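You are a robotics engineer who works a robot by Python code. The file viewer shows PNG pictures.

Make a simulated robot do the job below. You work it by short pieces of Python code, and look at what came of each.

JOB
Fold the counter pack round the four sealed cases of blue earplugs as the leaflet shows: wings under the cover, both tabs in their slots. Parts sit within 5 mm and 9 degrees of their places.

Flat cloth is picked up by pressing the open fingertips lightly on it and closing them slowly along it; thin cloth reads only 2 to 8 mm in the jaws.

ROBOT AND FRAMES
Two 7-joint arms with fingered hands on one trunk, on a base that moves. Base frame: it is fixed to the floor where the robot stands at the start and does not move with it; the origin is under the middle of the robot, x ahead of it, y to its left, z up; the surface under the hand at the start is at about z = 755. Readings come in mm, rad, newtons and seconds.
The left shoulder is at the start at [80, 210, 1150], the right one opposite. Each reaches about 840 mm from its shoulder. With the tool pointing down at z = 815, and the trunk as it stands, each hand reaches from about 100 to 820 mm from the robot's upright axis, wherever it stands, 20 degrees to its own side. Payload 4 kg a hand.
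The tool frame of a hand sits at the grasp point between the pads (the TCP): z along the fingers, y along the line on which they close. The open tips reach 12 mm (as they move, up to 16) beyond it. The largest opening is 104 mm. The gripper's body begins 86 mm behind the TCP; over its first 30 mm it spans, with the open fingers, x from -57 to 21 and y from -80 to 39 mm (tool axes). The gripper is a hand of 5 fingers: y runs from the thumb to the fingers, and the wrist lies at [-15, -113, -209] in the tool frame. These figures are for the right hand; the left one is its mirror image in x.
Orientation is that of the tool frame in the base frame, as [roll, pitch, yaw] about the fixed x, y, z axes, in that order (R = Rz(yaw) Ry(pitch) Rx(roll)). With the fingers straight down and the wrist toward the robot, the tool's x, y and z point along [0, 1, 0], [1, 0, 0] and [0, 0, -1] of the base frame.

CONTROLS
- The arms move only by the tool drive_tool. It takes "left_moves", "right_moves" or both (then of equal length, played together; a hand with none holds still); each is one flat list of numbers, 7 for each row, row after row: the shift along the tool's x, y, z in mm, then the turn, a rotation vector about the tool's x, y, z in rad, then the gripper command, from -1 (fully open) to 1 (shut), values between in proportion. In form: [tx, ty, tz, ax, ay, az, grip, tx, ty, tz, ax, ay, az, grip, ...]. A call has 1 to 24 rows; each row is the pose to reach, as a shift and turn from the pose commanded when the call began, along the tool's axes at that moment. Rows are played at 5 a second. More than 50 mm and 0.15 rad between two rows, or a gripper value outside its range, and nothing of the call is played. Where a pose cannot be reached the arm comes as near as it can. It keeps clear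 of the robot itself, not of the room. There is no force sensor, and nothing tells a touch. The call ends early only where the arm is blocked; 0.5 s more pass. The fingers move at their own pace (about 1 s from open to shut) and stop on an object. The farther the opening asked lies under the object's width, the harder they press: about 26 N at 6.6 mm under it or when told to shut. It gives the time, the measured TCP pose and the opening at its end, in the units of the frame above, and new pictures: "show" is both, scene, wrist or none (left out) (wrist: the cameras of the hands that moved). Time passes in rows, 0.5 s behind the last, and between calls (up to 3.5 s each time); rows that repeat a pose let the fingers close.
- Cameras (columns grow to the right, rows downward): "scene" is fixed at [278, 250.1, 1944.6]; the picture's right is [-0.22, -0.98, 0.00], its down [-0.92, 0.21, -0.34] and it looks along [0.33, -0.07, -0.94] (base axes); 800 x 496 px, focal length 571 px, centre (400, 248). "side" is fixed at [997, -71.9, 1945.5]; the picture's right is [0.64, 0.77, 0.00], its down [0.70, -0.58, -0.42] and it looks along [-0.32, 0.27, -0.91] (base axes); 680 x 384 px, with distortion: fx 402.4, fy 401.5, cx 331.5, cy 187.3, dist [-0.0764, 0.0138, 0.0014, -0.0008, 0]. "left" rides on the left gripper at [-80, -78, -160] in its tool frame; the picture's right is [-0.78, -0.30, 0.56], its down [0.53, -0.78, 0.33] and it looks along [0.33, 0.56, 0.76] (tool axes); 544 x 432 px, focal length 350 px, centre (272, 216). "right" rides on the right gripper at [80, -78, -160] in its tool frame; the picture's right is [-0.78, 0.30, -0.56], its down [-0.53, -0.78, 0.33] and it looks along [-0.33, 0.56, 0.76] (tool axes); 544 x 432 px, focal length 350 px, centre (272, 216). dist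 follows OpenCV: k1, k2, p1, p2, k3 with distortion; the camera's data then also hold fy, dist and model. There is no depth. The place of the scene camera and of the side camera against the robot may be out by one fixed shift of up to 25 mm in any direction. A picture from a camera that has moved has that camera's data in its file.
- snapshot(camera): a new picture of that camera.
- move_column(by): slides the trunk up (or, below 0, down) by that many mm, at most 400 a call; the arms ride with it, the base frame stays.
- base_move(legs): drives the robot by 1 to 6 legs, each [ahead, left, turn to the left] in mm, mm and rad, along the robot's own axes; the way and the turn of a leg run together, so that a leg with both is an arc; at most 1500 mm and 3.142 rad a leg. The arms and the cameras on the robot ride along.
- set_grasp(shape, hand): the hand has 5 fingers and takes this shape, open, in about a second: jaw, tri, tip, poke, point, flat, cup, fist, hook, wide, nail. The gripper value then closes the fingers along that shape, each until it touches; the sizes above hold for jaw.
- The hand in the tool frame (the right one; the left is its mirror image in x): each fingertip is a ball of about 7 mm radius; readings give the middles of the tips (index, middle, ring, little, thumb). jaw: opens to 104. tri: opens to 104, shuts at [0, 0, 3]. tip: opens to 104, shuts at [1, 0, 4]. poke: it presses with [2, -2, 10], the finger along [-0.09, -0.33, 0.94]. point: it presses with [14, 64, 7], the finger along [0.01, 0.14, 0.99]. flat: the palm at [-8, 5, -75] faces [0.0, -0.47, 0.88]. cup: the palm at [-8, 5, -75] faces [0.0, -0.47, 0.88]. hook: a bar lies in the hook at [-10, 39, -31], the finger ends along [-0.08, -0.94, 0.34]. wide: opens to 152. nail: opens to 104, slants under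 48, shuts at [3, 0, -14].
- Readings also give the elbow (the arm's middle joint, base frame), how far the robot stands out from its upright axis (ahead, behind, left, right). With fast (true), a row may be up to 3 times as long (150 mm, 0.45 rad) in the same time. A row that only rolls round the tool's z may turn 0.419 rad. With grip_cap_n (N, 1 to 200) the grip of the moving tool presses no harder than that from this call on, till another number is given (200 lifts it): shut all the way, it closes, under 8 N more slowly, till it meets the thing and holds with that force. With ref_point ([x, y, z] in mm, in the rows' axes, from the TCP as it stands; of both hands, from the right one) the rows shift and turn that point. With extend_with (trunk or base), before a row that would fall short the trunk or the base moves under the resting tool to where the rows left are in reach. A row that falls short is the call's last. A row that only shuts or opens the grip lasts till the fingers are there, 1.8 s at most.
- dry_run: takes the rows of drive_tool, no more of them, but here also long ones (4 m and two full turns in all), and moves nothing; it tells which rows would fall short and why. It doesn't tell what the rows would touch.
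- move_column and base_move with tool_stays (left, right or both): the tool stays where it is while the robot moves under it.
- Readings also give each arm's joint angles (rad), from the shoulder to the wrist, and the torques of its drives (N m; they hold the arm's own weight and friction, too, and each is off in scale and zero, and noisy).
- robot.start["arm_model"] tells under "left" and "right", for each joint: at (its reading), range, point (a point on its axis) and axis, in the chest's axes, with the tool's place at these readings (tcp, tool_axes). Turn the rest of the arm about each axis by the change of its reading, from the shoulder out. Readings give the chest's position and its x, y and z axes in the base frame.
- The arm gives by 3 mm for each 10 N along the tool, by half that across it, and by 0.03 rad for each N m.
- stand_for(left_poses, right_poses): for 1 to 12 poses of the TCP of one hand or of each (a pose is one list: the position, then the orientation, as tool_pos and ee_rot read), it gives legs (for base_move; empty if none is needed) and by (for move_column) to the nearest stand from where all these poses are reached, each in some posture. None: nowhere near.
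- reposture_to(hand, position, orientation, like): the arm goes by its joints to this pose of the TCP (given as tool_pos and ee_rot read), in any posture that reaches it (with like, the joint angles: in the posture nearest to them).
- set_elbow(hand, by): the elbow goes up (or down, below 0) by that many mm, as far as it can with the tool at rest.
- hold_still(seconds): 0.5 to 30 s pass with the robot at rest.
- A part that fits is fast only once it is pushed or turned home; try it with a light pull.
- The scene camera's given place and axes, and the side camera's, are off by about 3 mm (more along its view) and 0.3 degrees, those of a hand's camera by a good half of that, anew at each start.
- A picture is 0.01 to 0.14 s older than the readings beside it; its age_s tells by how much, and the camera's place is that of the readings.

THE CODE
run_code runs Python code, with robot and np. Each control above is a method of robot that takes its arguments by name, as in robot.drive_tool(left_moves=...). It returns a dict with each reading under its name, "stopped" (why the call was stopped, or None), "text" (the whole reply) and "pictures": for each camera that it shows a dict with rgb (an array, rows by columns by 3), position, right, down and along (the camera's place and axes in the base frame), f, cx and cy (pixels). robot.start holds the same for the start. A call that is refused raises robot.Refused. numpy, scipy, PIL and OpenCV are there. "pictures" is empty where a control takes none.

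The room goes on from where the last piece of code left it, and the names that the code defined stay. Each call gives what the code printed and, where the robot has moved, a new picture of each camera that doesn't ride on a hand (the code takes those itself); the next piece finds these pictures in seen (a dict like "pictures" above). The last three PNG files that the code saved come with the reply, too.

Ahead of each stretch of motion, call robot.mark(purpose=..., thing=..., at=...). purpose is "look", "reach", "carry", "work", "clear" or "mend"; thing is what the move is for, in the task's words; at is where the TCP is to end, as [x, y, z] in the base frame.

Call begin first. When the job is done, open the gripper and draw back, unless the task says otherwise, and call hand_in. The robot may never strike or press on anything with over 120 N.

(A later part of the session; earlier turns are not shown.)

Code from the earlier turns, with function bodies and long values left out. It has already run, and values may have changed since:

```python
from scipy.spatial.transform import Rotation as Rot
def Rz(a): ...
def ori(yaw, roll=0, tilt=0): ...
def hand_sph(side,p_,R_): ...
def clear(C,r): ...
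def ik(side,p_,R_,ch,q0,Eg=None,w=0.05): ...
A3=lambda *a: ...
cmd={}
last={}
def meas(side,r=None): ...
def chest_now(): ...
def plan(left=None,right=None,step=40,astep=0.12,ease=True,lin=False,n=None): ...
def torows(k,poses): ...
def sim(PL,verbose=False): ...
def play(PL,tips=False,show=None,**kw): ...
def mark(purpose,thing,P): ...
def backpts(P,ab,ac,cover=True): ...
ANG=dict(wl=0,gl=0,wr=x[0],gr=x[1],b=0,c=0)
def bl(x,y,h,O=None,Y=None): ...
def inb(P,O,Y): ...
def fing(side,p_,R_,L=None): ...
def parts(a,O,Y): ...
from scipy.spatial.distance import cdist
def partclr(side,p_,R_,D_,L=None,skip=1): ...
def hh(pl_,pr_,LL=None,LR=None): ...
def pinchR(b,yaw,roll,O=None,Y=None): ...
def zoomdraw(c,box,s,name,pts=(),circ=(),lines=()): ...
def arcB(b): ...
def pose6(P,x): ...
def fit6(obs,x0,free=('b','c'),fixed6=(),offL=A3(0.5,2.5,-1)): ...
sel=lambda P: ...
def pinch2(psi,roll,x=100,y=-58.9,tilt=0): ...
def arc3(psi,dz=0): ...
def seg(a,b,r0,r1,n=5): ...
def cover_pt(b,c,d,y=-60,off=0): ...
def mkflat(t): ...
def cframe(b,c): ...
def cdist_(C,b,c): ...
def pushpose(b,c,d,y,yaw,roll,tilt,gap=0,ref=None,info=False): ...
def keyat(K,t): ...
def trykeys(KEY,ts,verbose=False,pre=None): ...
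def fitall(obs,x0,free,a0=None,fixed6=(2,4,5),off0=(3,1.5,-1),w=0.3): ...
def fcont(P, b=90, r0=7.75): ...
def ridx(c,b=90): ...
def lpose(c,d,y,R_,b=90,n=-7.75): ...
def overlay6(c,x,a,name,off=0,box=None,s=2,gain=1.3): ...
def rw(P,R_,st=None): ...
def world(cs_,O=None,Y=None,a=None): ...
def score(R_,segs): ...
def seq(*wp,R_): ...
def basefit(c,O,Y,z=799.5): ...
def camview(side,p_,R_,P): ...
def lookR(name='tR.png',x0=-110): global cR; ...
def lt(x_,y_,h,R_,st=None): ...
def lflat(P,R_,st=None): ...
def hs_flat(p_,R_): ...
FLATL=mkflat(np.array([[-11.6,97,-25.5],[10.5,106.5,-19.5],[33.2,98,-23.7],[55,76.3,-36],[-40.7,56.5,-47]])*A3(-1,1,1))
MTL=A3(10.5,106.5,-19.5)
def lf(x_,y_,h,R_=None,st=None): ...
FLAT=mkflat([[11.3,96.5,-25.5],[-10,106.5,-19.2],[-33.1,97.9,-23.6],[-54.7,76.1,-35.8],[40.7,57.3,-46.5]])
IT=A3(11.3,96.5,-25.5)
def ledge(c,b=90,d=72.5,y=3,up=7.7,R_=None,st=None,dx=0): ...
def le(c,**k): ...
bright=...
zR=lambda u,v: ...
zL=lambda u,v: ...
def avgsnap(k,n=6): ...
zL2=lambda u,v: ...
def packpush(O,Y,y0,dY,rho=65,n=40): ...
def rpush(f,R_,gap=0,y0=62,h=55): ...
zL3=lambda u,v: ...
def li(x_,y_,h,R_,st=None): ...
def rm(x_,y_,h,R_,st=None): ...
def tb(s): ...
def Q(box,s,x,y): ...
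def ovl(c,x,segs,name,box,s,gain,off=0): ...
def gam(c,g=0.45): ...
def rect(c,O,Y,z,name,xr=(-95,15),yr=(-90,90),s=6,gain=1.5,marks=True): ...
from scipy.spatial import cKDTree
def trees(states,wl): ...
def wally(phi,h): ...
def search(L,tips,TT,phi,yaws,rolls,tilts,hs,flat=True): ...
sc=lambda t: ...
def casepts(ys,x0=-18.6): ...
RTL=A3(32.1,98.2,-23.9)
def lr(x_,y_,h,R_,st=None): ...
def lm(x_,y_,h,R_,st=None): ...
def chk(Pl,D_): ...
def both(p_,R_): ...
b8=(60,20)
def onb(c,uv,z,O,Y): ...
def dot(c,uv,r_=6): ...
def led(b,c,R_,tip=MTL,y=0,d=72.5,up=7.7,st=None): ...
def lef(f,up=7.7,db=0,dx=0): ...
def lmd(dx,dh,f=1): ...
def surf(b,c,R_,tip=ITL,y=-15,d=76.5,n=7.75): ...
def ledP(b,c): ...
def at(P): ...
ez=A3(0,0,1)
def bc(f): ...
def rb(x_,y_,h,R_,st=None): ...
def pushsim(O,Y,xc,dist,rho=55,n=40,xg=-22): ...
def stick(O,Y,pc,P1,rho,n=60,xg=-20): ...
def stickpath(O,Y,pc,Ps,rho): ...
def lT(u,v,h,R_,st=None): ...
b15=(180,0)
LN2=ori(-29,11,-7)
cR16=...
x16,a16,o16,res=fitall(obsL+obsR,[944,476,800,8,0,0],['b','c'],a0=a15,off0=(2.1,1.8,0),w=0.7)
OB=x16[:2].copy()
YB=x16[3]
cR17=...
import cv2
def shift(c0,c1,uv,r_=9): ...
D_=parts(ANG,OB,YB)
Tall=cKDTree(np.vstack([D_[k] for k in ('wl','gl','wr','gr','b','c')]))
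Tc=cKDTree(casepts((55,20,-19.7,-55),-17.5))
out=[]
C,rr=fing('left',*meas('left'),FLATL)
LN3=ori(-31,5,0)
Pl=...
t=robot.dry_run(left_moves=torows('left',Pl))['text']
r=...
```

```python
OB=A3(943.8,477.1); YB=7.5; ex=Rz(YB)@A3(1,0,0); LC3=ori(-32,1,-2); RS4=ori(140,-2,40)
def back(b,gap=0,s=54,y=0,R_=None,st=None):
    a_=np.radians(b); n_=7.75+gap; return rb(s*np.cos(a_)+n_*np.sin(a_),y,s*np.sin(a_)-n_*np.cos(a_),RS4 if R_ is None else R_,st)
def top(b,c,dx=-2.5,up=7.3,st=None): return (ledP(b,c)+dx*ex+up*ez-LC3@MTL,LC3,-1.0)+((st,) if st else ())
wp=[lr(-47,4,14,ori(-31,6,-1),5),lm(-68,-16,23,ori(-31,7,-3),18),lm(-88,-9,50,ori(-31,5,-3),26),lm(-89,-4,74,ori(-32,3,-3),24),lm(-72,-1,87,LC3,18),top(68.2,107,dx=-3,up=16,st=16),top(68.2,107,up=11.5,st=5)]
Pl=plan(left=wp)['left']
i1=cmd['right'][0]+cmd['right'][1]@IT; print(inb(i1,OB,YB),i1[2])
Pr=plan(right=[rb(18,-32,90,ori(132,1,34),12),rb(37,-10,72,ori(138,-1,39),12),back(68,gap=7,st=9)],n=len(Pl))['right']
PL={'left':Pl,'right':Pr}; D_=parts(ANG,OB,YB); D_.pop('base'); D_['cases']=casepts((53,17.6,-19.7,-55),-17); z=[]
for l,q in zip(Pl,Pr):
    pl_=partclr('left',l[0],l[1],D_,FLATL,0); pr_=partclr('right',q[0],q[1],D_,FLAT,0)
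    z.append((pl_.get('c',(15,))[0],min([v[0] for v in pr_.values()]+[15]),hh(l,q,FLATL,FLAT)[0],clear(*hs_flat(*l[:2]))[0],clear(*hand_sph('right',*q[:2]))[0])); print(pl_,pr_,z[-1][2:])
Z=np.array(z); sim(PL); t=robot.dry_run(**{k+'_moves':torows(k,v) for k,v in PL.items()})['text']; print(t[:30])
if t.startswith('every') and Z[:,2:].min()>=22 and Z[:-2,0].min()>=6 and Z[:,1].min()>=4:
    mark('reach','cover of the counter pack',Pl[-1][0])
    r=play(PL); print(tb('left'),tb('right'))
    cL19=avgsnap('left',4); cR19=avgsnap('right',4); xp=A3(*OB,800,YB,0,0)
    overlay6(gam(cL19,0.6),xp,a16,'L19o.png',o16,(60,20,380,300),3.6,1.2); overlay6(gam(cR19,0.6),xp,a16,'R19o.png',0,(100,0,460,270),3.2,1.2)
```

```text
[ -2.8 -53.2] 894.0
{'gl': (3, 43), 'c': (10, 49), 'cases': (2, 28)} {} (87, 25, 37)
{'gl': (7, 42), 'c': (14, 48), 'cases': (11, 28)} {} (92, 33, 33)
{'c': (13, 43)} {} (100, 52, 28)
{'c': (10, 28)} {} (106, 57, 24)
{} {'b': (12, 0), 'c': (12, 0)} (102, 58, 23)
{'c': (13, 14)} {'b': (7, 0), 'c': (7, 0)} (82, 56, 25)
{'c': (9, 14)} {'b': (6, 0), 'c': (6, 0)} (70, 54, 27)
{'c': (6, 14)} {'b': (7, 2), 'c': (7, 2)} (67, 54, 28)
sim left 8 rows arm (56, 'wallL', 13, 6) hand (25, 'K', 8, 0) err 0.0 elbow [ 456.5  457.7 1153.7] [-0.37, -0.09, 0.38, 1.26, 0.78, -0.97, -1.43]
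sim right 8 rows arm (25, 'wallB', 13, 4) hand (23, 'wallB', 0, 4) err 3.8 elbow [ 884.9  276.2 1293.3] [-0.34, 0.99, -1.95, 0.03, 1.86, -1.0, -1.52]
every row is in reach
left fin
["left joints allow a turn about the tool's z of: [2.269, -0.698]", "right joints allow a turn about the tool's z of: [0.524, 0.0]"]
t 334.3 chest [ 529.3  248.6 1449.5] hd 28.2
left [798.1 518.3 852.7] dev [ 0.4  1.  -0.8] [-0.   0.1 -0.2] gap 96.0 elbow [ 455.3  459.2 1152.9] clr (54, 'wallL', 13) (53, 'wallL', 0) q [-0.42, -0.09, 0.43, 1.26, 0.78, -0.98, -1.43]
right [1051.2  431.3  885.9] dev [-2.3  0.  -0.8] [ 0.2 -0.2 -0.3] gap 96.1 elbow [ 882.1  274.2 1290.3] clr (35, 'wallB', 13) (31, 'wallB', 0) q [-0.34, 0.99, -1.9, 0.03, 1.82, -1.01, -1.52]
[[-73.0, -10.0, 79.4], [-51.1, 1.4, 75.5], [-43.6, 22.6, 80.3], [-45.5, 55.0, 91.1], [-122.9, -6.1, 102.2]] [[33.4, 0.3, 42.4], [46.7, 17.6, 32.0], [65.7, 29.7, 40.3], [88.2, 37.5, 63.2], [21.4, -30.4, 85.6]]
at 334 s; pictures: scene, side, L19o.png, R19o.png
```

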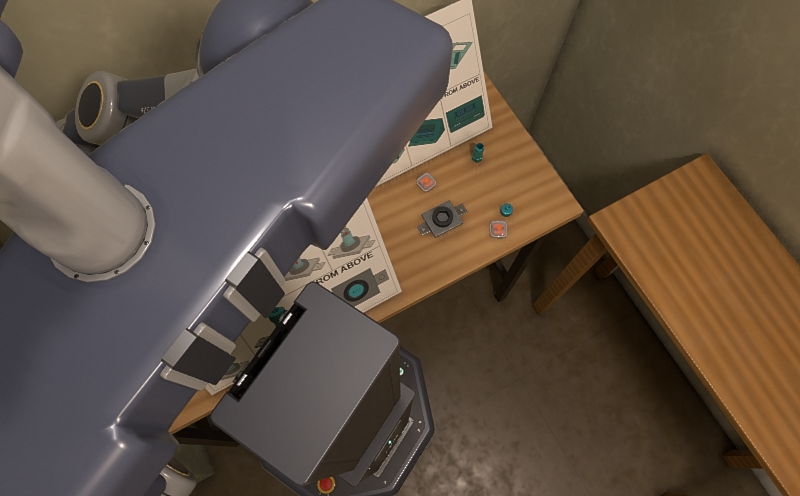

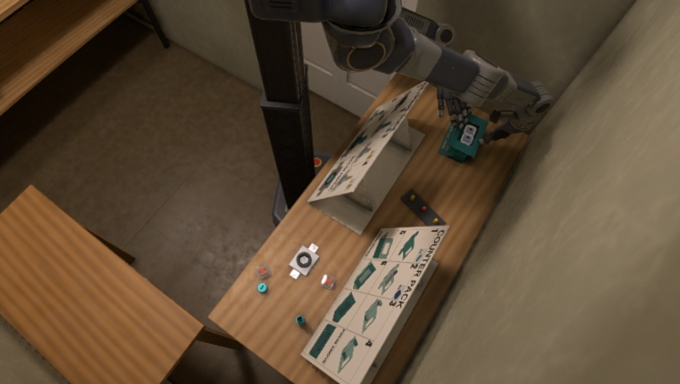

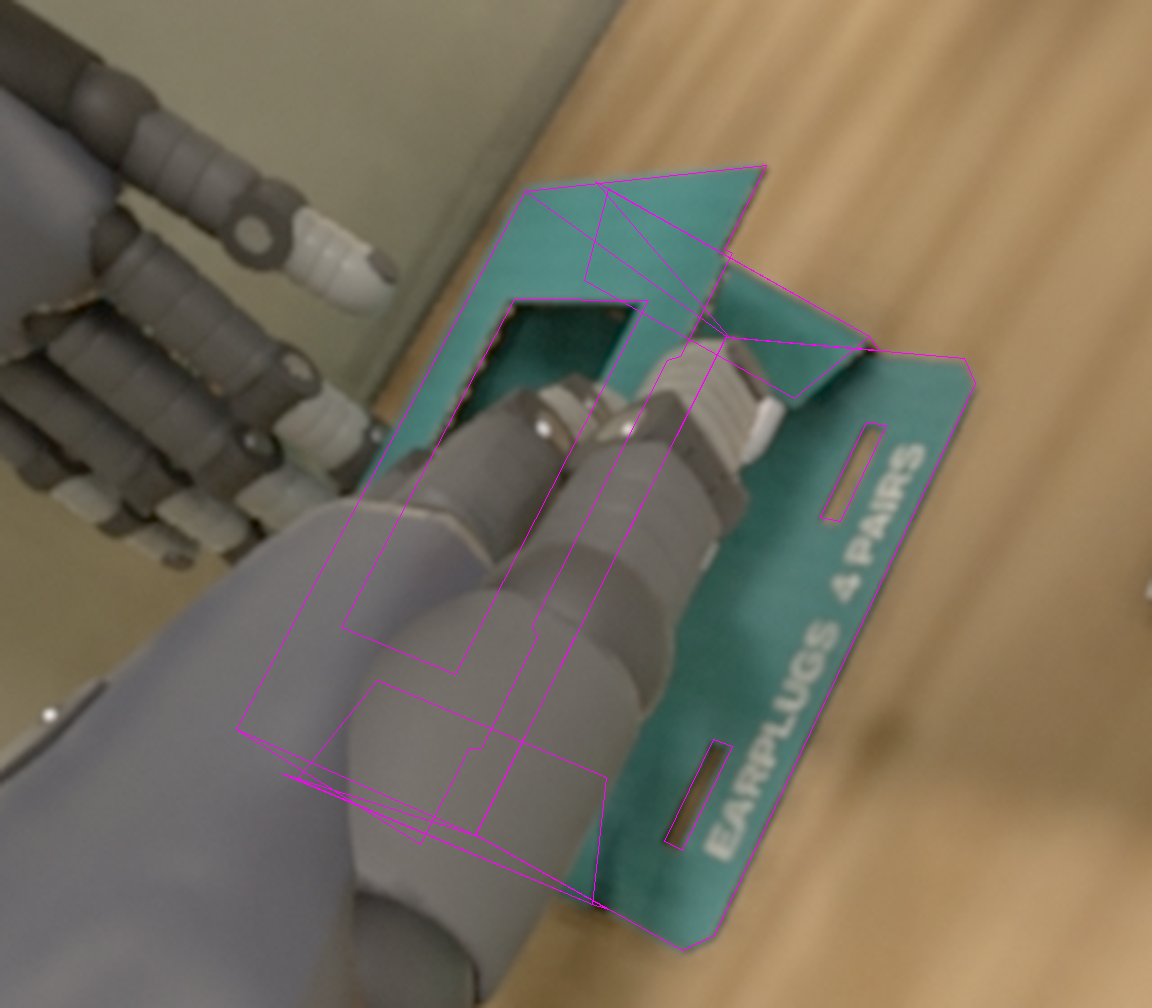

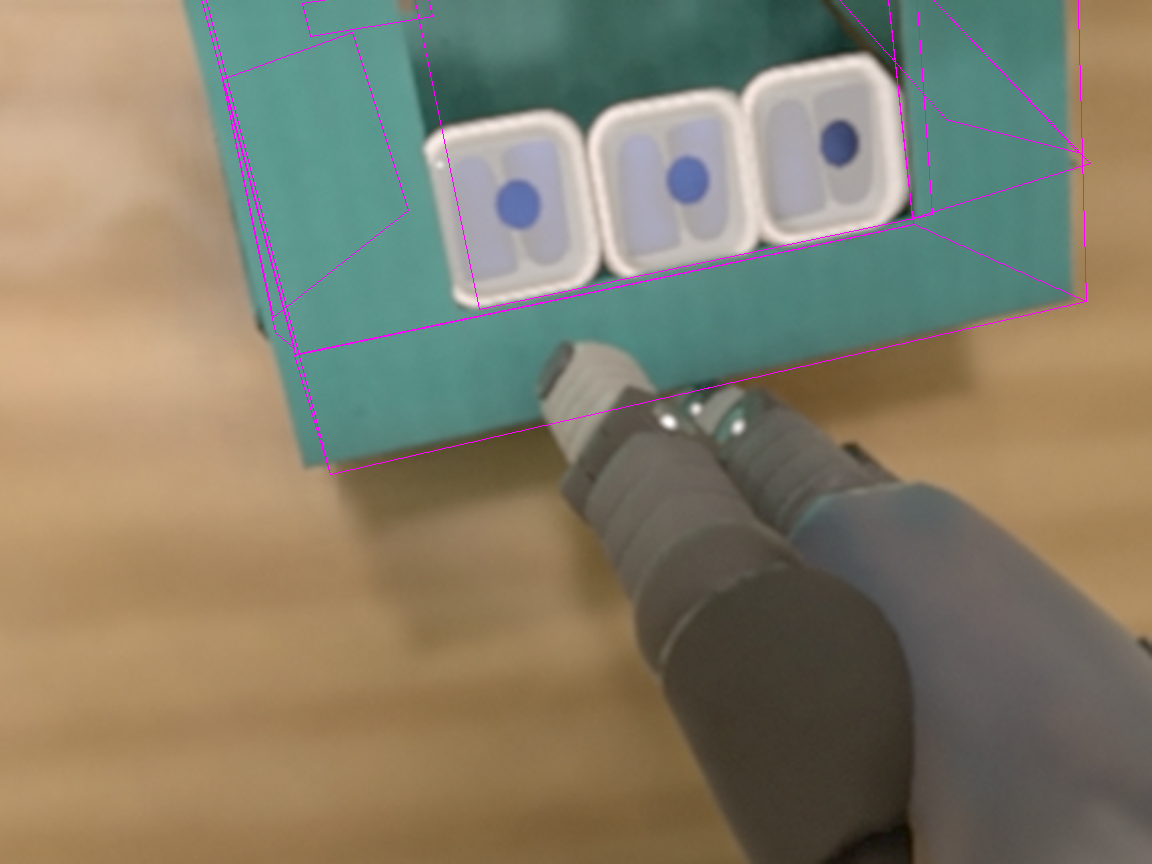

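```python
b19=(100,0)
obsR=[('R',cR19,k,Q(b19,3.2,*v)) for k,v in dict(tR=(304,467),tL=(1073,295),wnR=(456,308),wnL=(911,216)).items()]
obsL=[('L',cL19,k,Q(b8,3.6,*v)) for k,v in dict(tR=(527,190),cR=(765,166),wnR=(513,302),wfR=(640,304),bFR2=(965,358),bFR1=(974,386),bFL1=(712,935),bFL2=(684,950),sRfr=(887,426),sLfl=(682,850),sLbl=(665,843)).items()]
xx,aa,oo,res=fitall(obsL+obsR,[*OB,800,YB,0,0],['b','c'],a0=a16,off0=(2.5,0.4,-1.2),w=0.1); print(xx,aa,oo,res)
print('left-cam pack',xx[:2]+oo[:2])
for uv in ((838,143),(688,180),(518,204)): print(onb(cR19,dot(cR19,Q(b19,3.2,*uv),10),817,xx[:2],xx[3]))
print(robot.start['arm_model']['right']['range'])
```

```text
[942.4 473.  800.    7.4   0.    0. ] {'wl': 86.5, 'gl': 76.8, 'wr': 87, 'gr': 71, 'b': 67.9, 'c': 107.9} [ 4.2  4.5 -1.6] [0.9 0.4 0.5 1.9 0.5 0.5 0.4 0.7 0.1 0.1 0.6 1.4 2.4 0.9 1.6]
left-cam pack [946.6 477.5]
[-16.8  53.5]
[-15.3  18. ]
[-17.  -19.1]
[[-1.8675, 1.8675], [-1.15192, 2.16421], [-2.56563, 2.56563], [0.03491, 2.56563], [-2.86234, 2.86234], [-2.00713, 2.00713], [-3.00197, 3.00197]]
at 334 s; pictures: none, as the robot has not moved
```

```python
def bk(b,gap): w=back(b,gap); return (w[0]-1.3*ex,w[1],-1.0)
b0,c0=68,107.6
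fs=(0,0.05,0.17,0.33,0.51,0.68,0.83,0.94,1.0); gs=(6,4.5,3,1.8,0.8,0.2,0,0,0)
Pl=[top(b0+(88.3-b0)*f,c0+(127-c0)*f,up=7.3+(1.5 if f==0 else 0)) for f in fs]; Pr=[bk(b0+(88.3-b0)*f,g) for f,g in zip(fs,gs)]
PL={'left':Pl,'right':Pr}; sim(PL); print([hh(l,q,FLATL,FLAT)[0] for l,q in zip(Pl,Pr)])
t=robot.dry_run(**{k+'_moves':torows(k,v) for k,v in PL.items()})['text']; print(t[:30])
if t.startswith('every') and min(clear(*hs_flat(*w[:2]))[0] for w in Pl)>22:
    mark('work','cover of the counter pack',top(89.5,134.3)[0])
    r=play(PL); print(tb('left'),tb('right')); tq1={s:np.array(r[s+'_joint torques']) for s in ('left','right')}
    cL20=avgsnap('left',4); cR20=avgsnap('right',4); a20=dict(a16,b=88.3,c=127,wl=85,wr=85)
    overlay6(gam(cL20,0.6),xx,a20,'L20o.png',oo,(50,0,350,260),3.9,1.2); overlay6(gam(cR20,0.6),xx,a20,'R20o.png',0,(100,0,460,270),3.2,1.2)
```

```text
sim left 9 rows arm (56, 'wallL', 13, 0) hand (45, 'K', 8, 8) err 0.0 elbow [ 468.4  459.2 1150.5] [-0.41, -0.04, 0.45, 1.06, 0.85, -0.88, -1.6]
sim right 9 rows arm (34, 'wallB', 13, 0) hand (31, 'wallB', 0, 0) err 2.1 elbow [ 915.7  252.8 1309.6] [-0.18, 1.06, -2.01, 0.38, 1.72, -0.98, -1.29]
[65, 65, 65, 62, 59, 57, 55, 54, 54]
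every row is in reach
left fin
["left joints allow a turn about the tool's z of: [2.094, -0.524]", "right joints allow a turn about the tool's z of: [0.524, -0.175]"]
t 336.6 chest [ 529.5  248.6 1449.8] hd 28.2
left [788.4 516.6 807. ] dev [-0.7  0.5  1.1] [ 0.  -0.1 -0.1] gap 96.0 elbow [ 465.1  458.9 1150.1] clr (57, 'wallL', 13) (46, 'K', 8) q [-0.4, -0.05, 0.44, 1.07, 0.85, -0.88, -1.6]
right [1025.1  430.1  895.6] dev [-2.7  2.2 -0.4] [0.  0.  0.1] gap 0.2 elbow [ 915.6  253.6 1313.4] clr (58, 'wallB', 13) (57, 'wallB', 0) q [-0.18, 1.07, -2.05, 0.4, 1.76, -0.96, -1.27]
[[-82.9, -10.3, 33.9], [-62.6, 2.1, 25.8], [-52.3, 23.8, 34.8], [-55.5, 54.7, 45.7], [-132.8, -6.5, 56.5]] [[5.1, 2.1, 53.2], [20.0, 19.3, 41.7], [38.9, 31.6, 49.9], [61.5, 39.6, 72.7], [-4.8, -28.7, 95.5]]
at 337 s; pictures: scene, side, L20o.png, R20o.png
```

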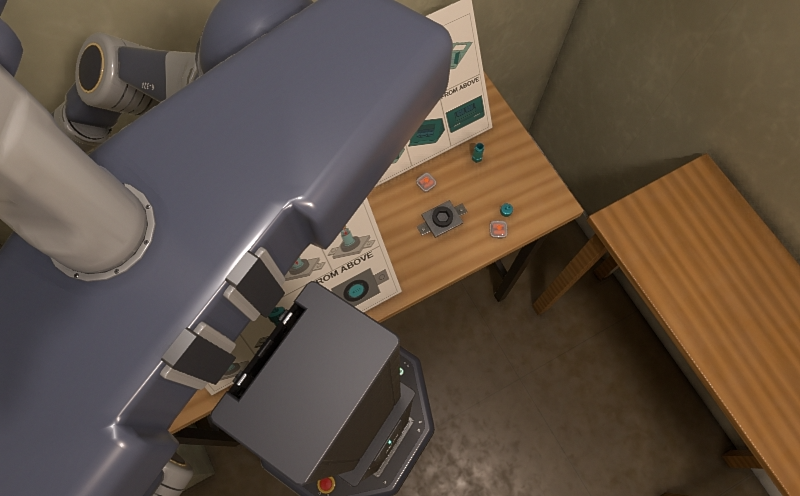

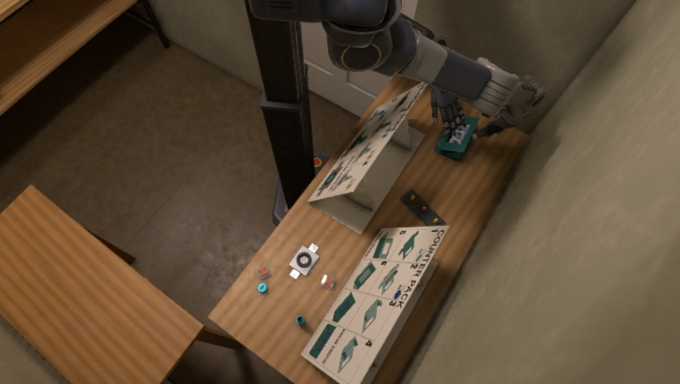

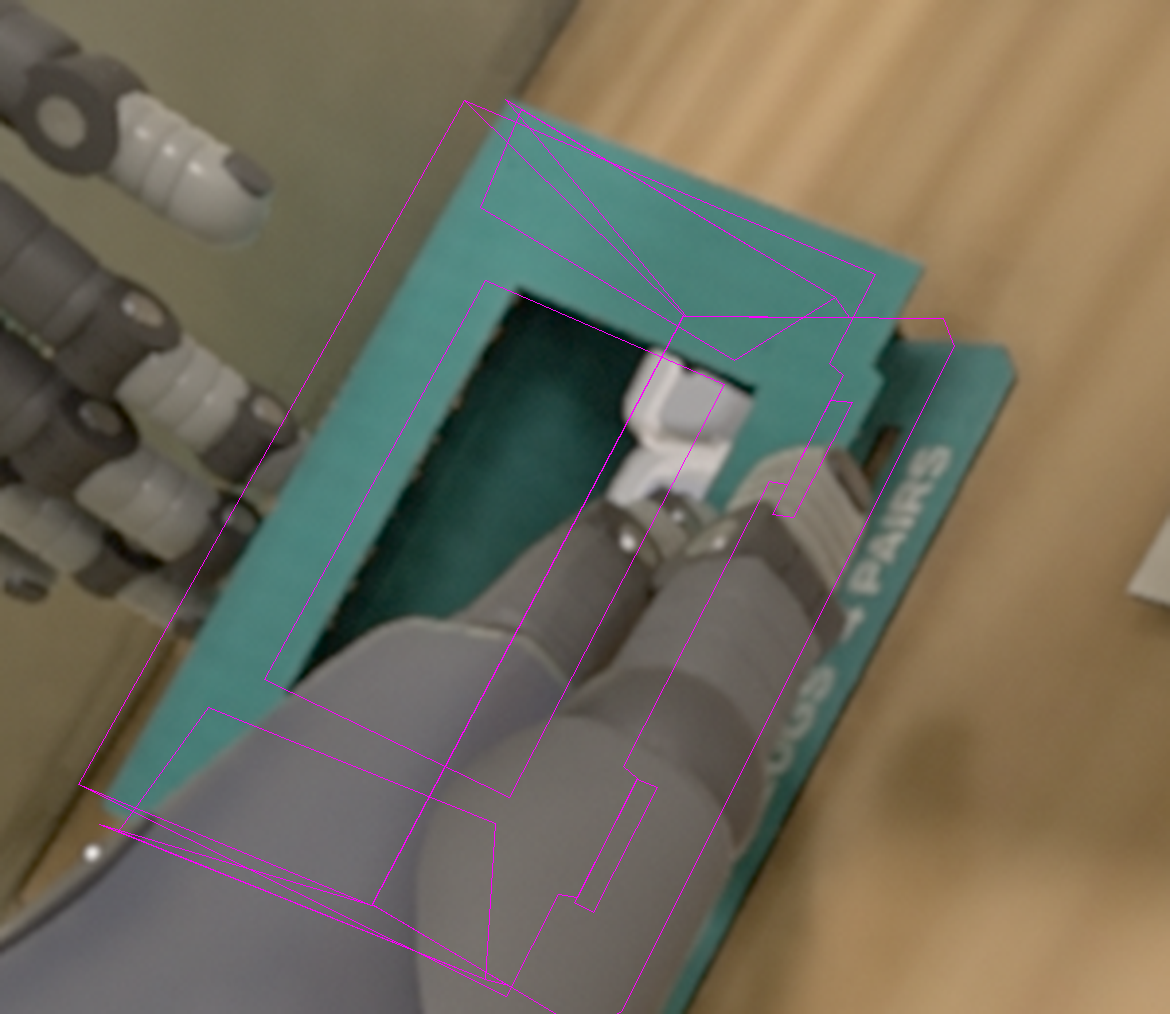

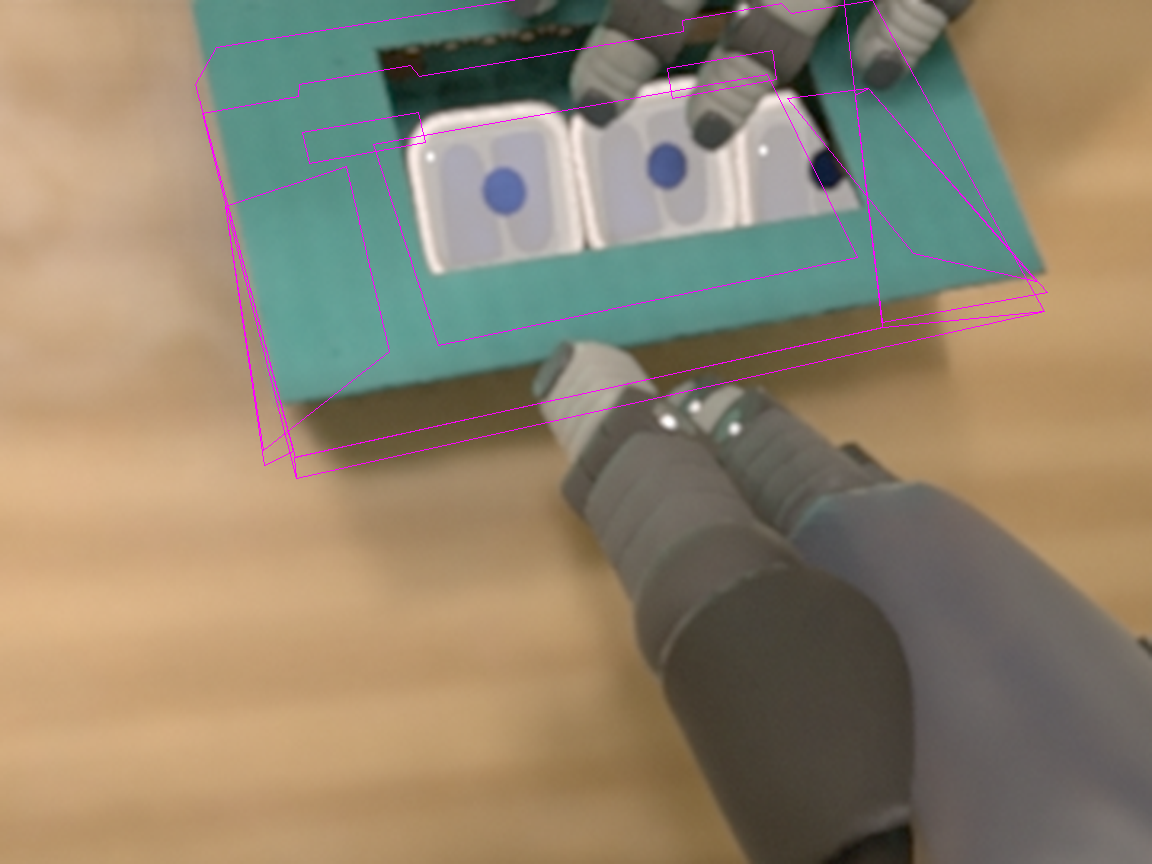

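```python
b20=(50,0)
obsR=[('R',cR20,k,Q(b19,3.2,*v)) for k,v in dict(tR=(286,402),tL=(1046,270),wnR=(436,276),wnL=(861,207),wfR=(376,48)).items()]
obsL=[('L',cL20,k,Q(b20,3.9,*v)) for k,v in dict(tR=(513,97),tL=(101,808),cR=(925,268),wnR=(519,286),wfR=(760,388),bFR2=(1005,346),bFR1=(1018,376),sRfr=(902,425)).items()]
x20,a20,o20,res=fitall(obsL+obsR,[932,475,800,7,0,0],['b','c'],a0=dict(a16,b=85,c=120),off0=(4.2,4.5,-1.6),w=0.3); print(x20,a20,o20,res)
print(fitall(obsL+obsR,[932,475,800,7,0,0],['b','c'],a0=dict(a16,b=85,c=120),fixed6=(),off0=(4.2,4.5,-1.6),w=0.3))
print('tab',backpts(A3(155.3,0,0),a20['b'],a20['c']),'ledge',backpts(A3(136,0,0),a20['b'],a20['c']))
overlay6(gam(cL20,0.6),x20,a20,'L20o.png',o20,(50,0,350,260),3.9,1.2); overlay6(gam(cR20,0.6),x20,a20,'R20o.png',0,(100,0,460,270),3.2,1.2)
OB=x20[:2]+A3(1.5,3.5); YB=x20[3]; ANG.update(a20); print(tb('left')); print(tb('right'))
C,rr=fing('left',*meas('left'),FLATL); D_=parts(ANG,OB,YB); d=cdist(C,D_['c']).min(1)-rr-0.75
for i in (0,1,14,15,16,17,18,28,29,30,31,32,42,43): print(i,np.round(np.r_[inb(C[i],OB,YB),C[i,2]-800],1),round(d[i],1))
print(np.array(r['left_fingertips']),np.array(r['right_fingertips']))
```

```text
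[930.6 472.9 800.    5.1   0.    0. ] {'wl': 86.5, 'gl': 76.8, 'wr': 87, 'gr': 71, 'b': 86.6, 'c': 122.8} [ 1.9  4.2 -2.5] [2.4 1.1 0.2 0.5 0.6 0.6 0.8 1.4 0.6 1.1 1.4 1.5 0.3]
(array([931.4, 472.8, 799.8,   5.1,  -0.4,  -1. ]), {'wl': 86.5, 'gl': 76.8, 'wr': 87, 'gr': 71, 'b': 86.5, 'c': 122.4}, array([ 1.8,  4.1, -2.1]), array([2.4, 0.5, 0.1, 0.4, 0.7, 0.4, 0.6, 1.4, 0.3, 1.1, 1.6, 1.2, 0.6]))
tab [[-76.2   0.   18.3]] ledge [[-59.4   0.   27.8]]
[[-70.6, -14.1, 33.9], [-50.9, -0.9, 25.8], [-41.6, 21.2, 34.8], [-46.0, 51.9, 45.7], [-120.7, -12.3, 56.5]]
[[16.7, 1.9, 53.2], [30.9, 19.7, 41.7], [49.3, 32.7, 49.9], [71.5, 41.7, 72.7], [8.1, -29.2, 95.5]]
0 [-69.9 -14.1  36.1] 4.7
1 [-74.1 -10.4  39. ] 9.0
14 [-48.8  -2.5  30.1] 5.5
15 [-53.8   1.3  33.5] 2.4
16 [-58.9   5.2  36.8] 2.3
17 [-63.9   9.   40.2] 5.1
18 [-68.9  12.8  43.5] 9.5
28 [-41.9  20.8  33.6] 13.1
29 [-46.8  24.1  37. ] 10.1
30 [-51.6  27.3  40.4] 8.7
31 [-56.4  30.6  43.7] 9.2
32 [-61.3  33.8  47.1] 11.5
42 [-46.2  51.7  44.8] 0.7
43 [-51.   54.3  48.3] 5.7
[[-12.   96.3 -23.3]
 [ 10.6 103.7 -15.3]
 [ 33.7  98.1 -24.9]
 [ 55.3  76.4 -36.9]
 [-41.3  56.2 -46.9]] [[ 11.9  96.7 -25.3]
 [-11.  106.1 -19. ]
 [-33.1  97.9 -23.6]
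 [-54.7  76.1 -35.8]
 [ 40.7  57.3 -46.5]]
at 337 s; pictures: L20o.png, R20o.png
```

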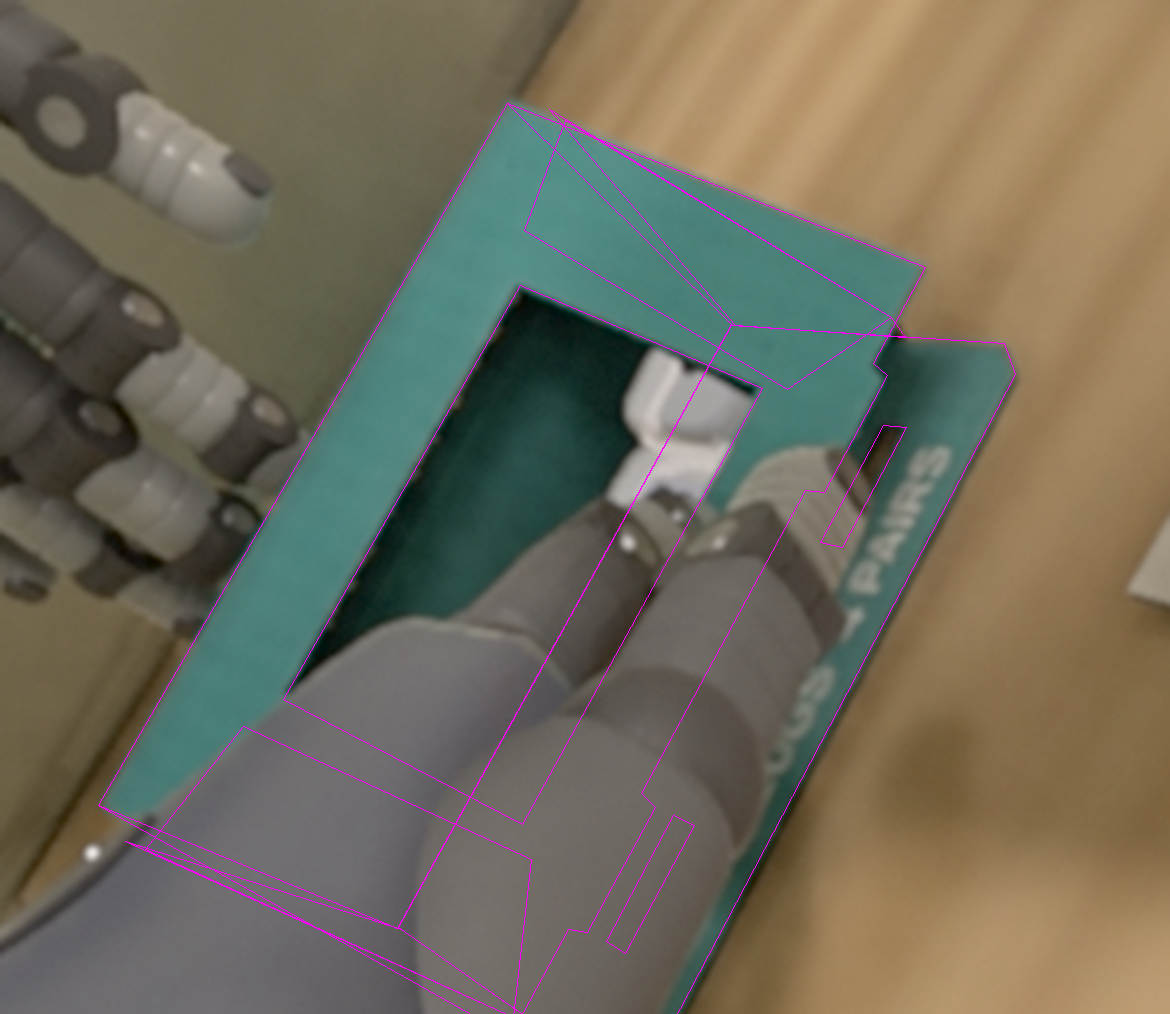

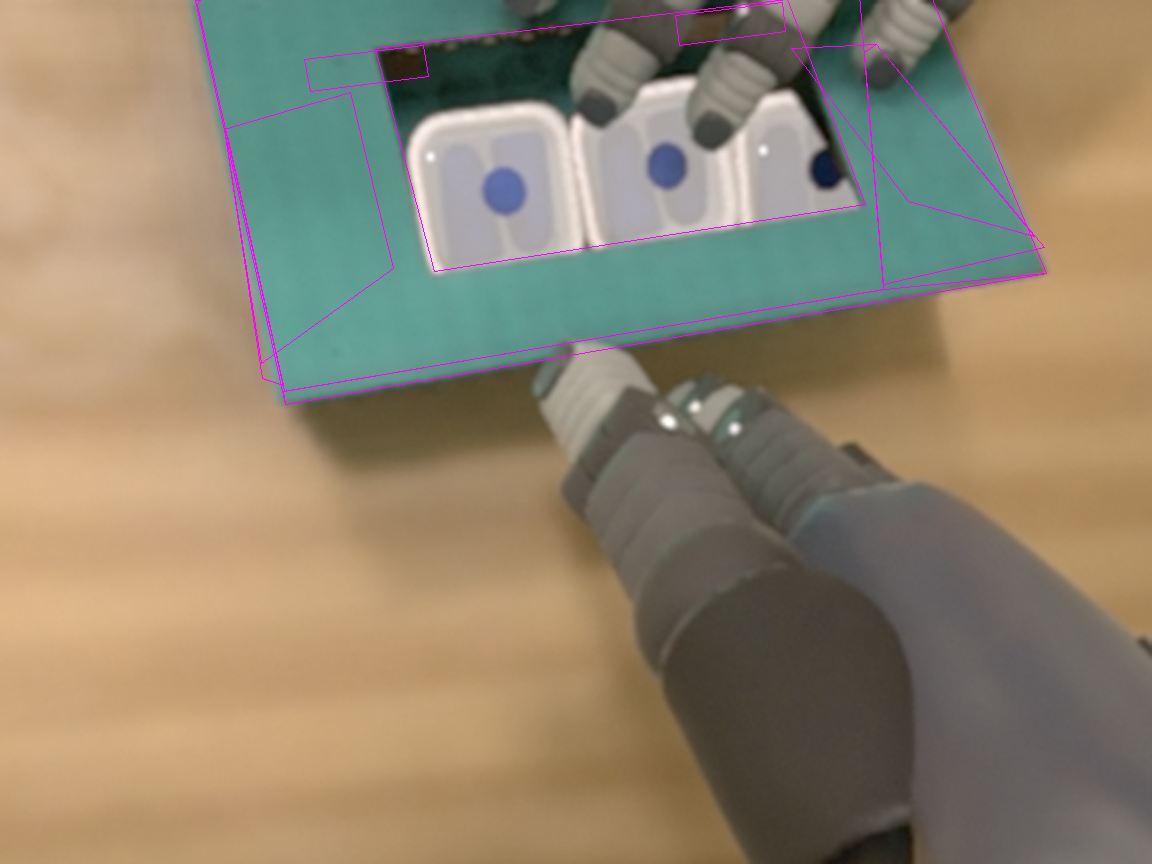

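```python
for uv in ((826,168),(667,165),(505,190)): print(onb(cR20,Q(b19,3.2,*uv),817,x20[:2],x20[3]))
rect(cR20,x20[:2],x20[3],817,'rc20.png',xr=(-55,15),yr=(-50,70),s=9,gain=1.0); rect(cR19,xx[:2],xx[3],817,'rc19.png',xr=(-55,15),yr=(-50,70),s=9,gain=1.0)
rect(cL20,x20[:2]+o20[:2],x20[3],817+o20[2],'rc20L.png',xr=(-55,15),yr=(-80,40),s=9,gain=1.2)
```

```text
[-27.6  53.7]
[-32.9  16.5]
[-32.6 -20.1]
at 337 s; pictures: rc20.png, rc19.png, rc20L.png
```

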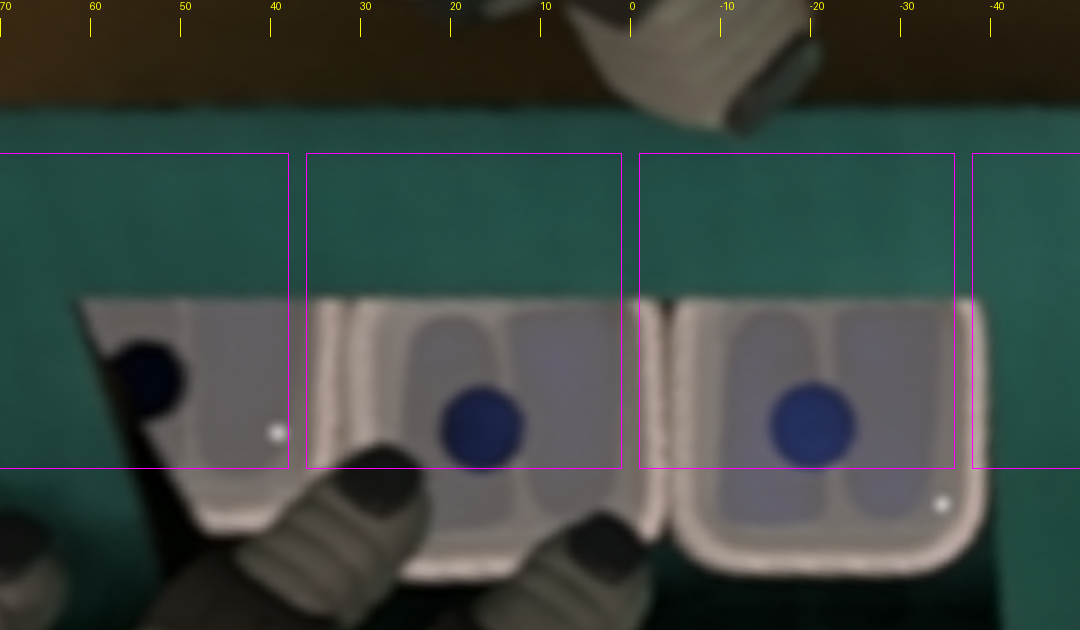

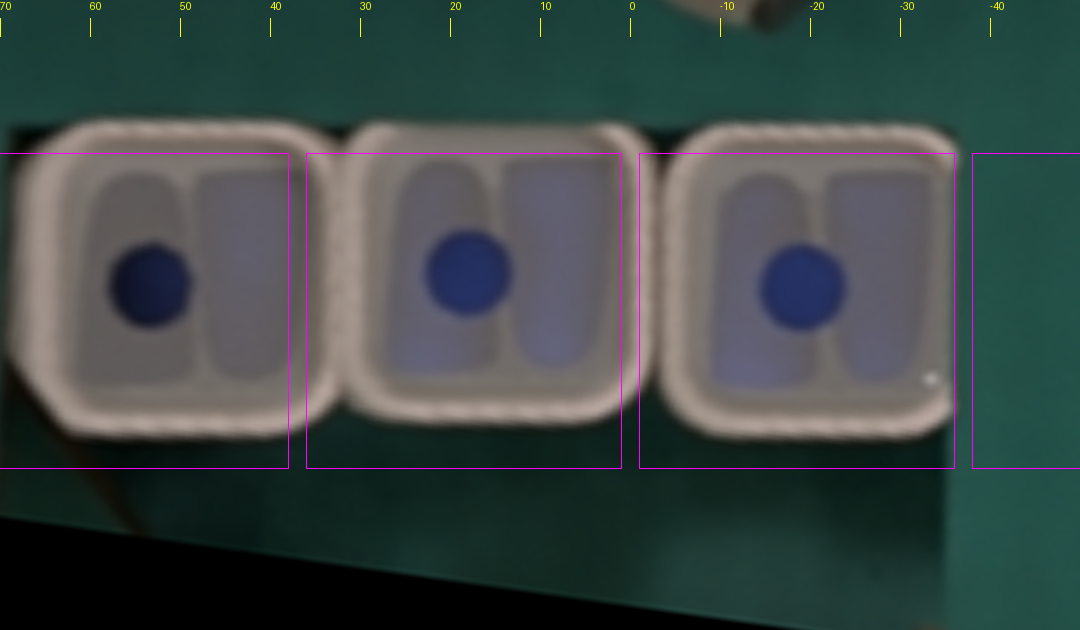

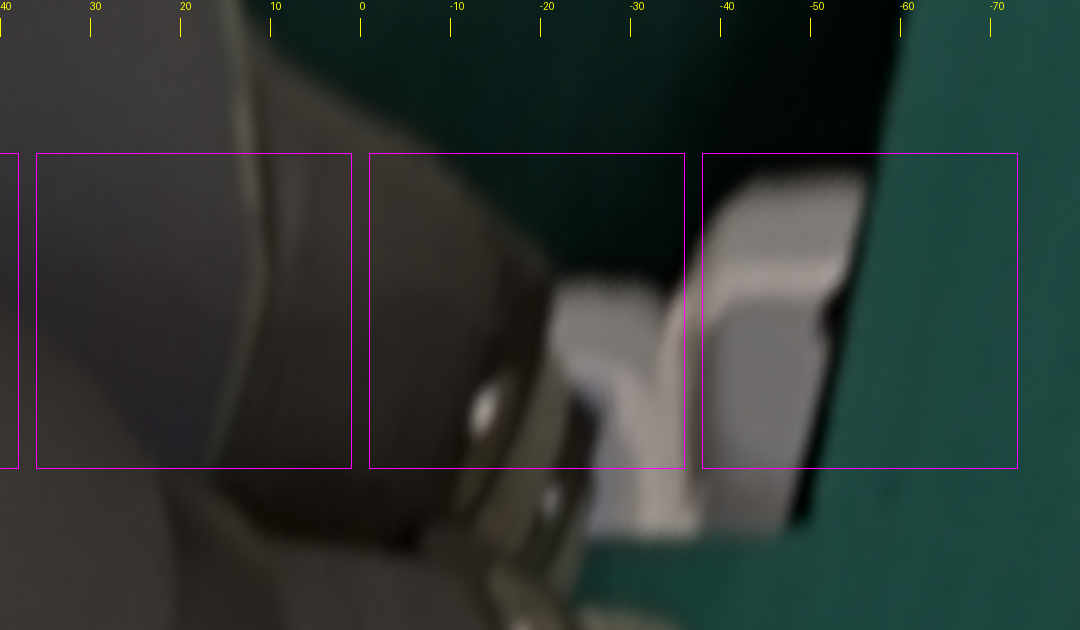

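```python
LTL=A3(55.2,76.6,-36.1); ex=Rz(YB)@A3(1,0,0); print(OB,YB)
AR=dict(ANG,b=68,c=107,wl=87,wr=87,gl=76,gr=72); D_=parts(AR,OB,YB); Tall=cKDTree(np.vstack([D_[k] for k in ('wl','gl','wr','gr','b','c')]))
def cases2(L): return np.vstack([casepts((y,),x_) for x_,y in L])
Tc=cKDTree(cases2(((-27.6,53.7),(-18.6,17),(-18.6,-20),(-21.4,-55)))); out=[]
for yaw in range(-46,-28,2):
    for roll in range(4,25,3):
        for tilt in range(-20,6,5):
            R_=ori(yaw,roll,tilt); p_=bl(-43,-18,10.5)-R_@RTL; C,rr=fing('left',p_,R_,FLATL); lt_=np.r_[inb(C[42],OB,YB),C[42,2]-800]
            if abs(lt_[0]+43)>1.2 or lt_[2]>14.5 or lt_[2]<9.5: continue
            dk=np.delete(Tc.query(C)[0]-rr,[28,29,42,43]).min(); da=(Tall.query(C)[0]-rr-0.75).min()
            out.append((yaw,roll,tilt,np.round(lt_,1).tolist(),round(float((C[:,2]-rr-800).min()),1),round(float(dk),1),round(float(da),1),both(p_,R_)))
out.sort(key=lambda t:-min(t[4]*12,t[5]*10,t[6]*10,*t[7])); [print('pair',t) for t in out[:6]]
Tc=cKDTree(cases2(((-18.6,54),(-18.6,17),(-18.6,-20),(-21.4,-55)))); out=[]
for yl,hl in ((36,12),(38,12),(38,14)):
  for yaw in range(-50,-24,3):
    for roll in range(-2,28,3):
        for tilt in range(-20,16,5):
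            R_=ori(yaw,roll,tilt); p_=bl(-41.5,yl,hl)-R_@LTL; C,rr=fing('left',p_,R_,FLATL)
            dk=np.delete(Tc.query(C)[0]-rr,[42,43]).min(); da=(Tall.query(C)[0]-rr-0.75).min()
            out.append((yl,hl,yaw,roll,tilt,round(float((C[:,2]-rr-800).min()),1),round(float(dk),1),round(float(da),1),both(p_,R_)))
out.sort(key=lambda t:-min(t[5]*12,t[6]*15+10,t[7]*8+20,*t[8])); [print('c1',t) for t in out[:8]]
ST=[(68,107),(80,121),(90,134.3)]; DD=[parts(dict(AR,b=b_,c=c_,wl=85),OB,YB) for b_,c_ in ST]; TC=[cKDTree(np.vstack([D[k] for k in ('c','wl','gl')])) for D in DD]; out=[]
for y in (56,60):
  for yaw in range(-26,1,4):
    for roll in range(-12,13,4):
      for tilt in range(-10,16,5):
        R_=ori(yaw,roll,tilt); dm=99; hc=99
        for (b_,c_),T_ in zip(ST,TC):
            p_=surf(b_,c_,R_,MTL,y,70)[0]; C,rr=fing('left',p_,R_,FLATL); d=T_.query(C)[0]-rr-0.75
            dm=min(dm,np.delete(d,range(14,16)).min(),(C[:,2]-rr-800).min()); hc=min(hc,*both(p_,R_))
        out.append((y,yaw,roll,tilt,round(float(dm),1),hc))
out.sort(key=lambda t:-min(t[4]*7,t[5])); print('close',out[:10])
```

```text
[932.1 476.4] 5.146899069503751
pair (-38, 7, -15, [-43.6, 15.8, 13.7], 3.1, 6.9, 4.3, [52, 37])
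pair (-36, 13, -10, [-43.6, 15.8, 13.2], 3.0, 6.5, 3.4, [53, 35])
pair (-36, 16, -5, [-43.1, 15.7, 13.9], 3.0, 6.4, 3.2, [53, 35])
pair (-40, 4, -20, [-43.2, 15.8, 12.9], 3.2, 7.4, 4.6, [57, 31])
pair (-38, 7, -20, [-43.8, 15.9, 11.7], 3.1, 7.1, 3.9, [57, 31])
pair (-40, 7, -15, [-42.4, 15.8, 13.7], 3.1, 7.7, 4.4, [60, 30])
c1 (36, 12, -35, 16, 0, -0.9, -1.3, -3.9, [61, 26])
c1 (36, 12, -35, 25, 10, -0.6, -0.4, -4.1, [62, 23])
c1 (36, 12, -35, 22, 5, -0.1, -0.6, -4.2, [65, 20])
c1 (36, 12, -35, 19, 0, 0.4, -0.9, -4.3, [68, 19])
c1 (36, 12, -38, 16, 0, -0.9, 0.3, -4.4, [70, 19])
c1 (36, 12, -35, 16, -5, 1.0, -1.2, -4.5, [69, 18])
c1 (38, 14, -35, 19, 10, -1.2, -0.8, -4.5, [50, 36])
c1 (36, 12, -38, 19, 5, -1.4, 0.8, -4.3, [67, 21])
close [(60, -14, 4, 5, 6.3, 43), (60, -14, 8, 10, 5.9, 45), (60, -18, 0, 10, 6.1, 40), (60, -14, 8, 5, 5.7, 40), (60, -10, 8, 5, 5.7, 40), (60, -18, 4, 10, 5.6, 45), (60, -18, 4, 15, 5.6, 41), (60, -14, 4, 0, 5.6, 48), (60, -18, 4, 5, 5.5, 40), (60, -14, 8, 15, 6.1, 38)]
at 337 s; pictures: none, as the robot has not moved
```

```python
ch=chest_now(); qr=np.array(last['r']['right_joint angles']); out=[]
Dall=[parts(dict(AR,b=b_,c=c_),OB,YB) for b_,c_ in ((68,107),(82,121),(90,134.3))]; TB=[cKDTree(np.vstack([D[k] for k in ('b','c','wr','gr','wl')])) for D in Dall]
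for y in (52,):
  for yaw in range(104,147,6):
    for roll in range(-12,19,6):
      for tilt in range(4,45,8):
        R_=ori(yaw,roll,tilt); dm=99; hc=(99,); L_=[]
        for T_,(b_,g) in zip(TB,((68,7),(82,0),(90,0))):
            w=back(b_,g,55,y,R_); C,rr=fing('right',*w[:2],FLAT); d=T_.query(C)[0]-rr-0.75; dm=min(dm,d[2:].min()); hc=min(hc,clear(*hand_sph('right',*w[:2]))); L_.append(w)
        if dm<2 or hc[0]<25: continue
        q,e,P=ik('right',*L_[0][:2],ch,qr)
        out.append((y,yaw,roll,tilt,round(float(dm),1),hc,round(e,1),round(np.degrees(Rot.from_matrix(R_@RS4.T).magnitude())),np.round(q,2).tolist(),L_))
out.sort(key=lambda t:-min(t[4]*13,t[5][0])+3*t[6]+0.1*t[7]); print(len(out))
for t in out[:12]: print(t[:9],robot.dry_run(right_moves=torows('right',t[9]))['text'][:70].split('\n')[0])
```

```text
13
(52, 146, 18, 28, 2.6, (34, 'wallB', 0), np.float64(0.1), 27, [-0.17, 0.97, -1.82, 0.26, 1.92, -0.7, -1.94]) every row is in reach
(52, 140, 12, 28, 2.5, (31, 'wallB', 0), np.float64(0.1), 18, [-0.25, 0.98, -1.82, 0.14, 1.95, -0.78, -1.8]) every row is in reach
(52, 134, 18, 20, 2.2, (28, 'wallB', 0), np.float64(0.1), 27, [-0.03, 0.93, -1.78, 0.37, 1.92, -0.63, -1.82]) every row is in reach
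(52, 140, 18, 28, 2.1, (43, 'wallB', 0), np.float64(0.0), 23, [-0.1, 0.99, -1.89, 0.38, 1.83, -0.64, -1.71]) every row is in reach
(52, 134, 6, 28, 2.4, (25, 'wallB', 0), np.float64(4.1), 14, [-0.31, 0.97, -1.81, 0.03, 1.99, -0.86, -1.67]) every row is in reach
(52, 146, 6, 36, 2.3, (44, 'wallB', 0), np.float64(11.5), 13, [-0.39, 1.0, -1.9, 0.03, 1.91, -0.88, -1.71]) right hand would fall short: row 1 (row 1: joint 4 at its end (1 is at
(52, 134, 0, 36, 2.0, (37, 'wallB', 0), np.float64(17.1), 6, [-0.38, 1.0, -1.9, 0.03, 1.91, -0.94, -1.45]) right hand would fall short: row 1 (row 1: joint 4 at its end (1 is at
(52, 140, 0, 36, 2.4, (34, 'wallB', 0), np.float64(22.7), 4, [-0.38, 1.0, -1.9, 0.03, 1.91, -0.93, -1.55]) right hand would fall short: row 1, 2 (row 1: joint 4 at its end (1 is
(52, 146, 0, 36, 2.8, (33, 'wallB', 0), np.float64(28.2), 8, [-0.39, 1.01, -1.9, 0.03, 1.91, -0.93, -1.65]) right hand would fall short: row 1, 2, 3 (row 1: joint 4 at its end (1
(52, 128, -12, 44, 2.0, (30, 'wallB', 0), np.float64(46.3), 21, [-0.42, 1.03, -1.95, 0.03, 1.87, -1.08, -1.14]) right hand would fall short: row 1, 2, 3 (row 1: joint 4 at its end (1
(52, 134, -12, 44, 2.2, (32, 'wallB', 0), np.float64(50.1), 15, [-0.43, 1.03, -1.95, 0.03, 1.86, -1.07, -1.23]) right hand would fall short: row 1, 2, 3 (row 1: joint 4 at its end (1
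(52, 140, -12, 44, 2.3, (35, 'wallB', 0), np.float64(53.5), 11, [-0.44, 1.03, -1.96, 0.03, 1.85, -1.06, -1.31]) right hand would fall short: row 1, 2, 3 (row 1: joint 4 at its end (1
at 337 s; pictures: scene, side
```

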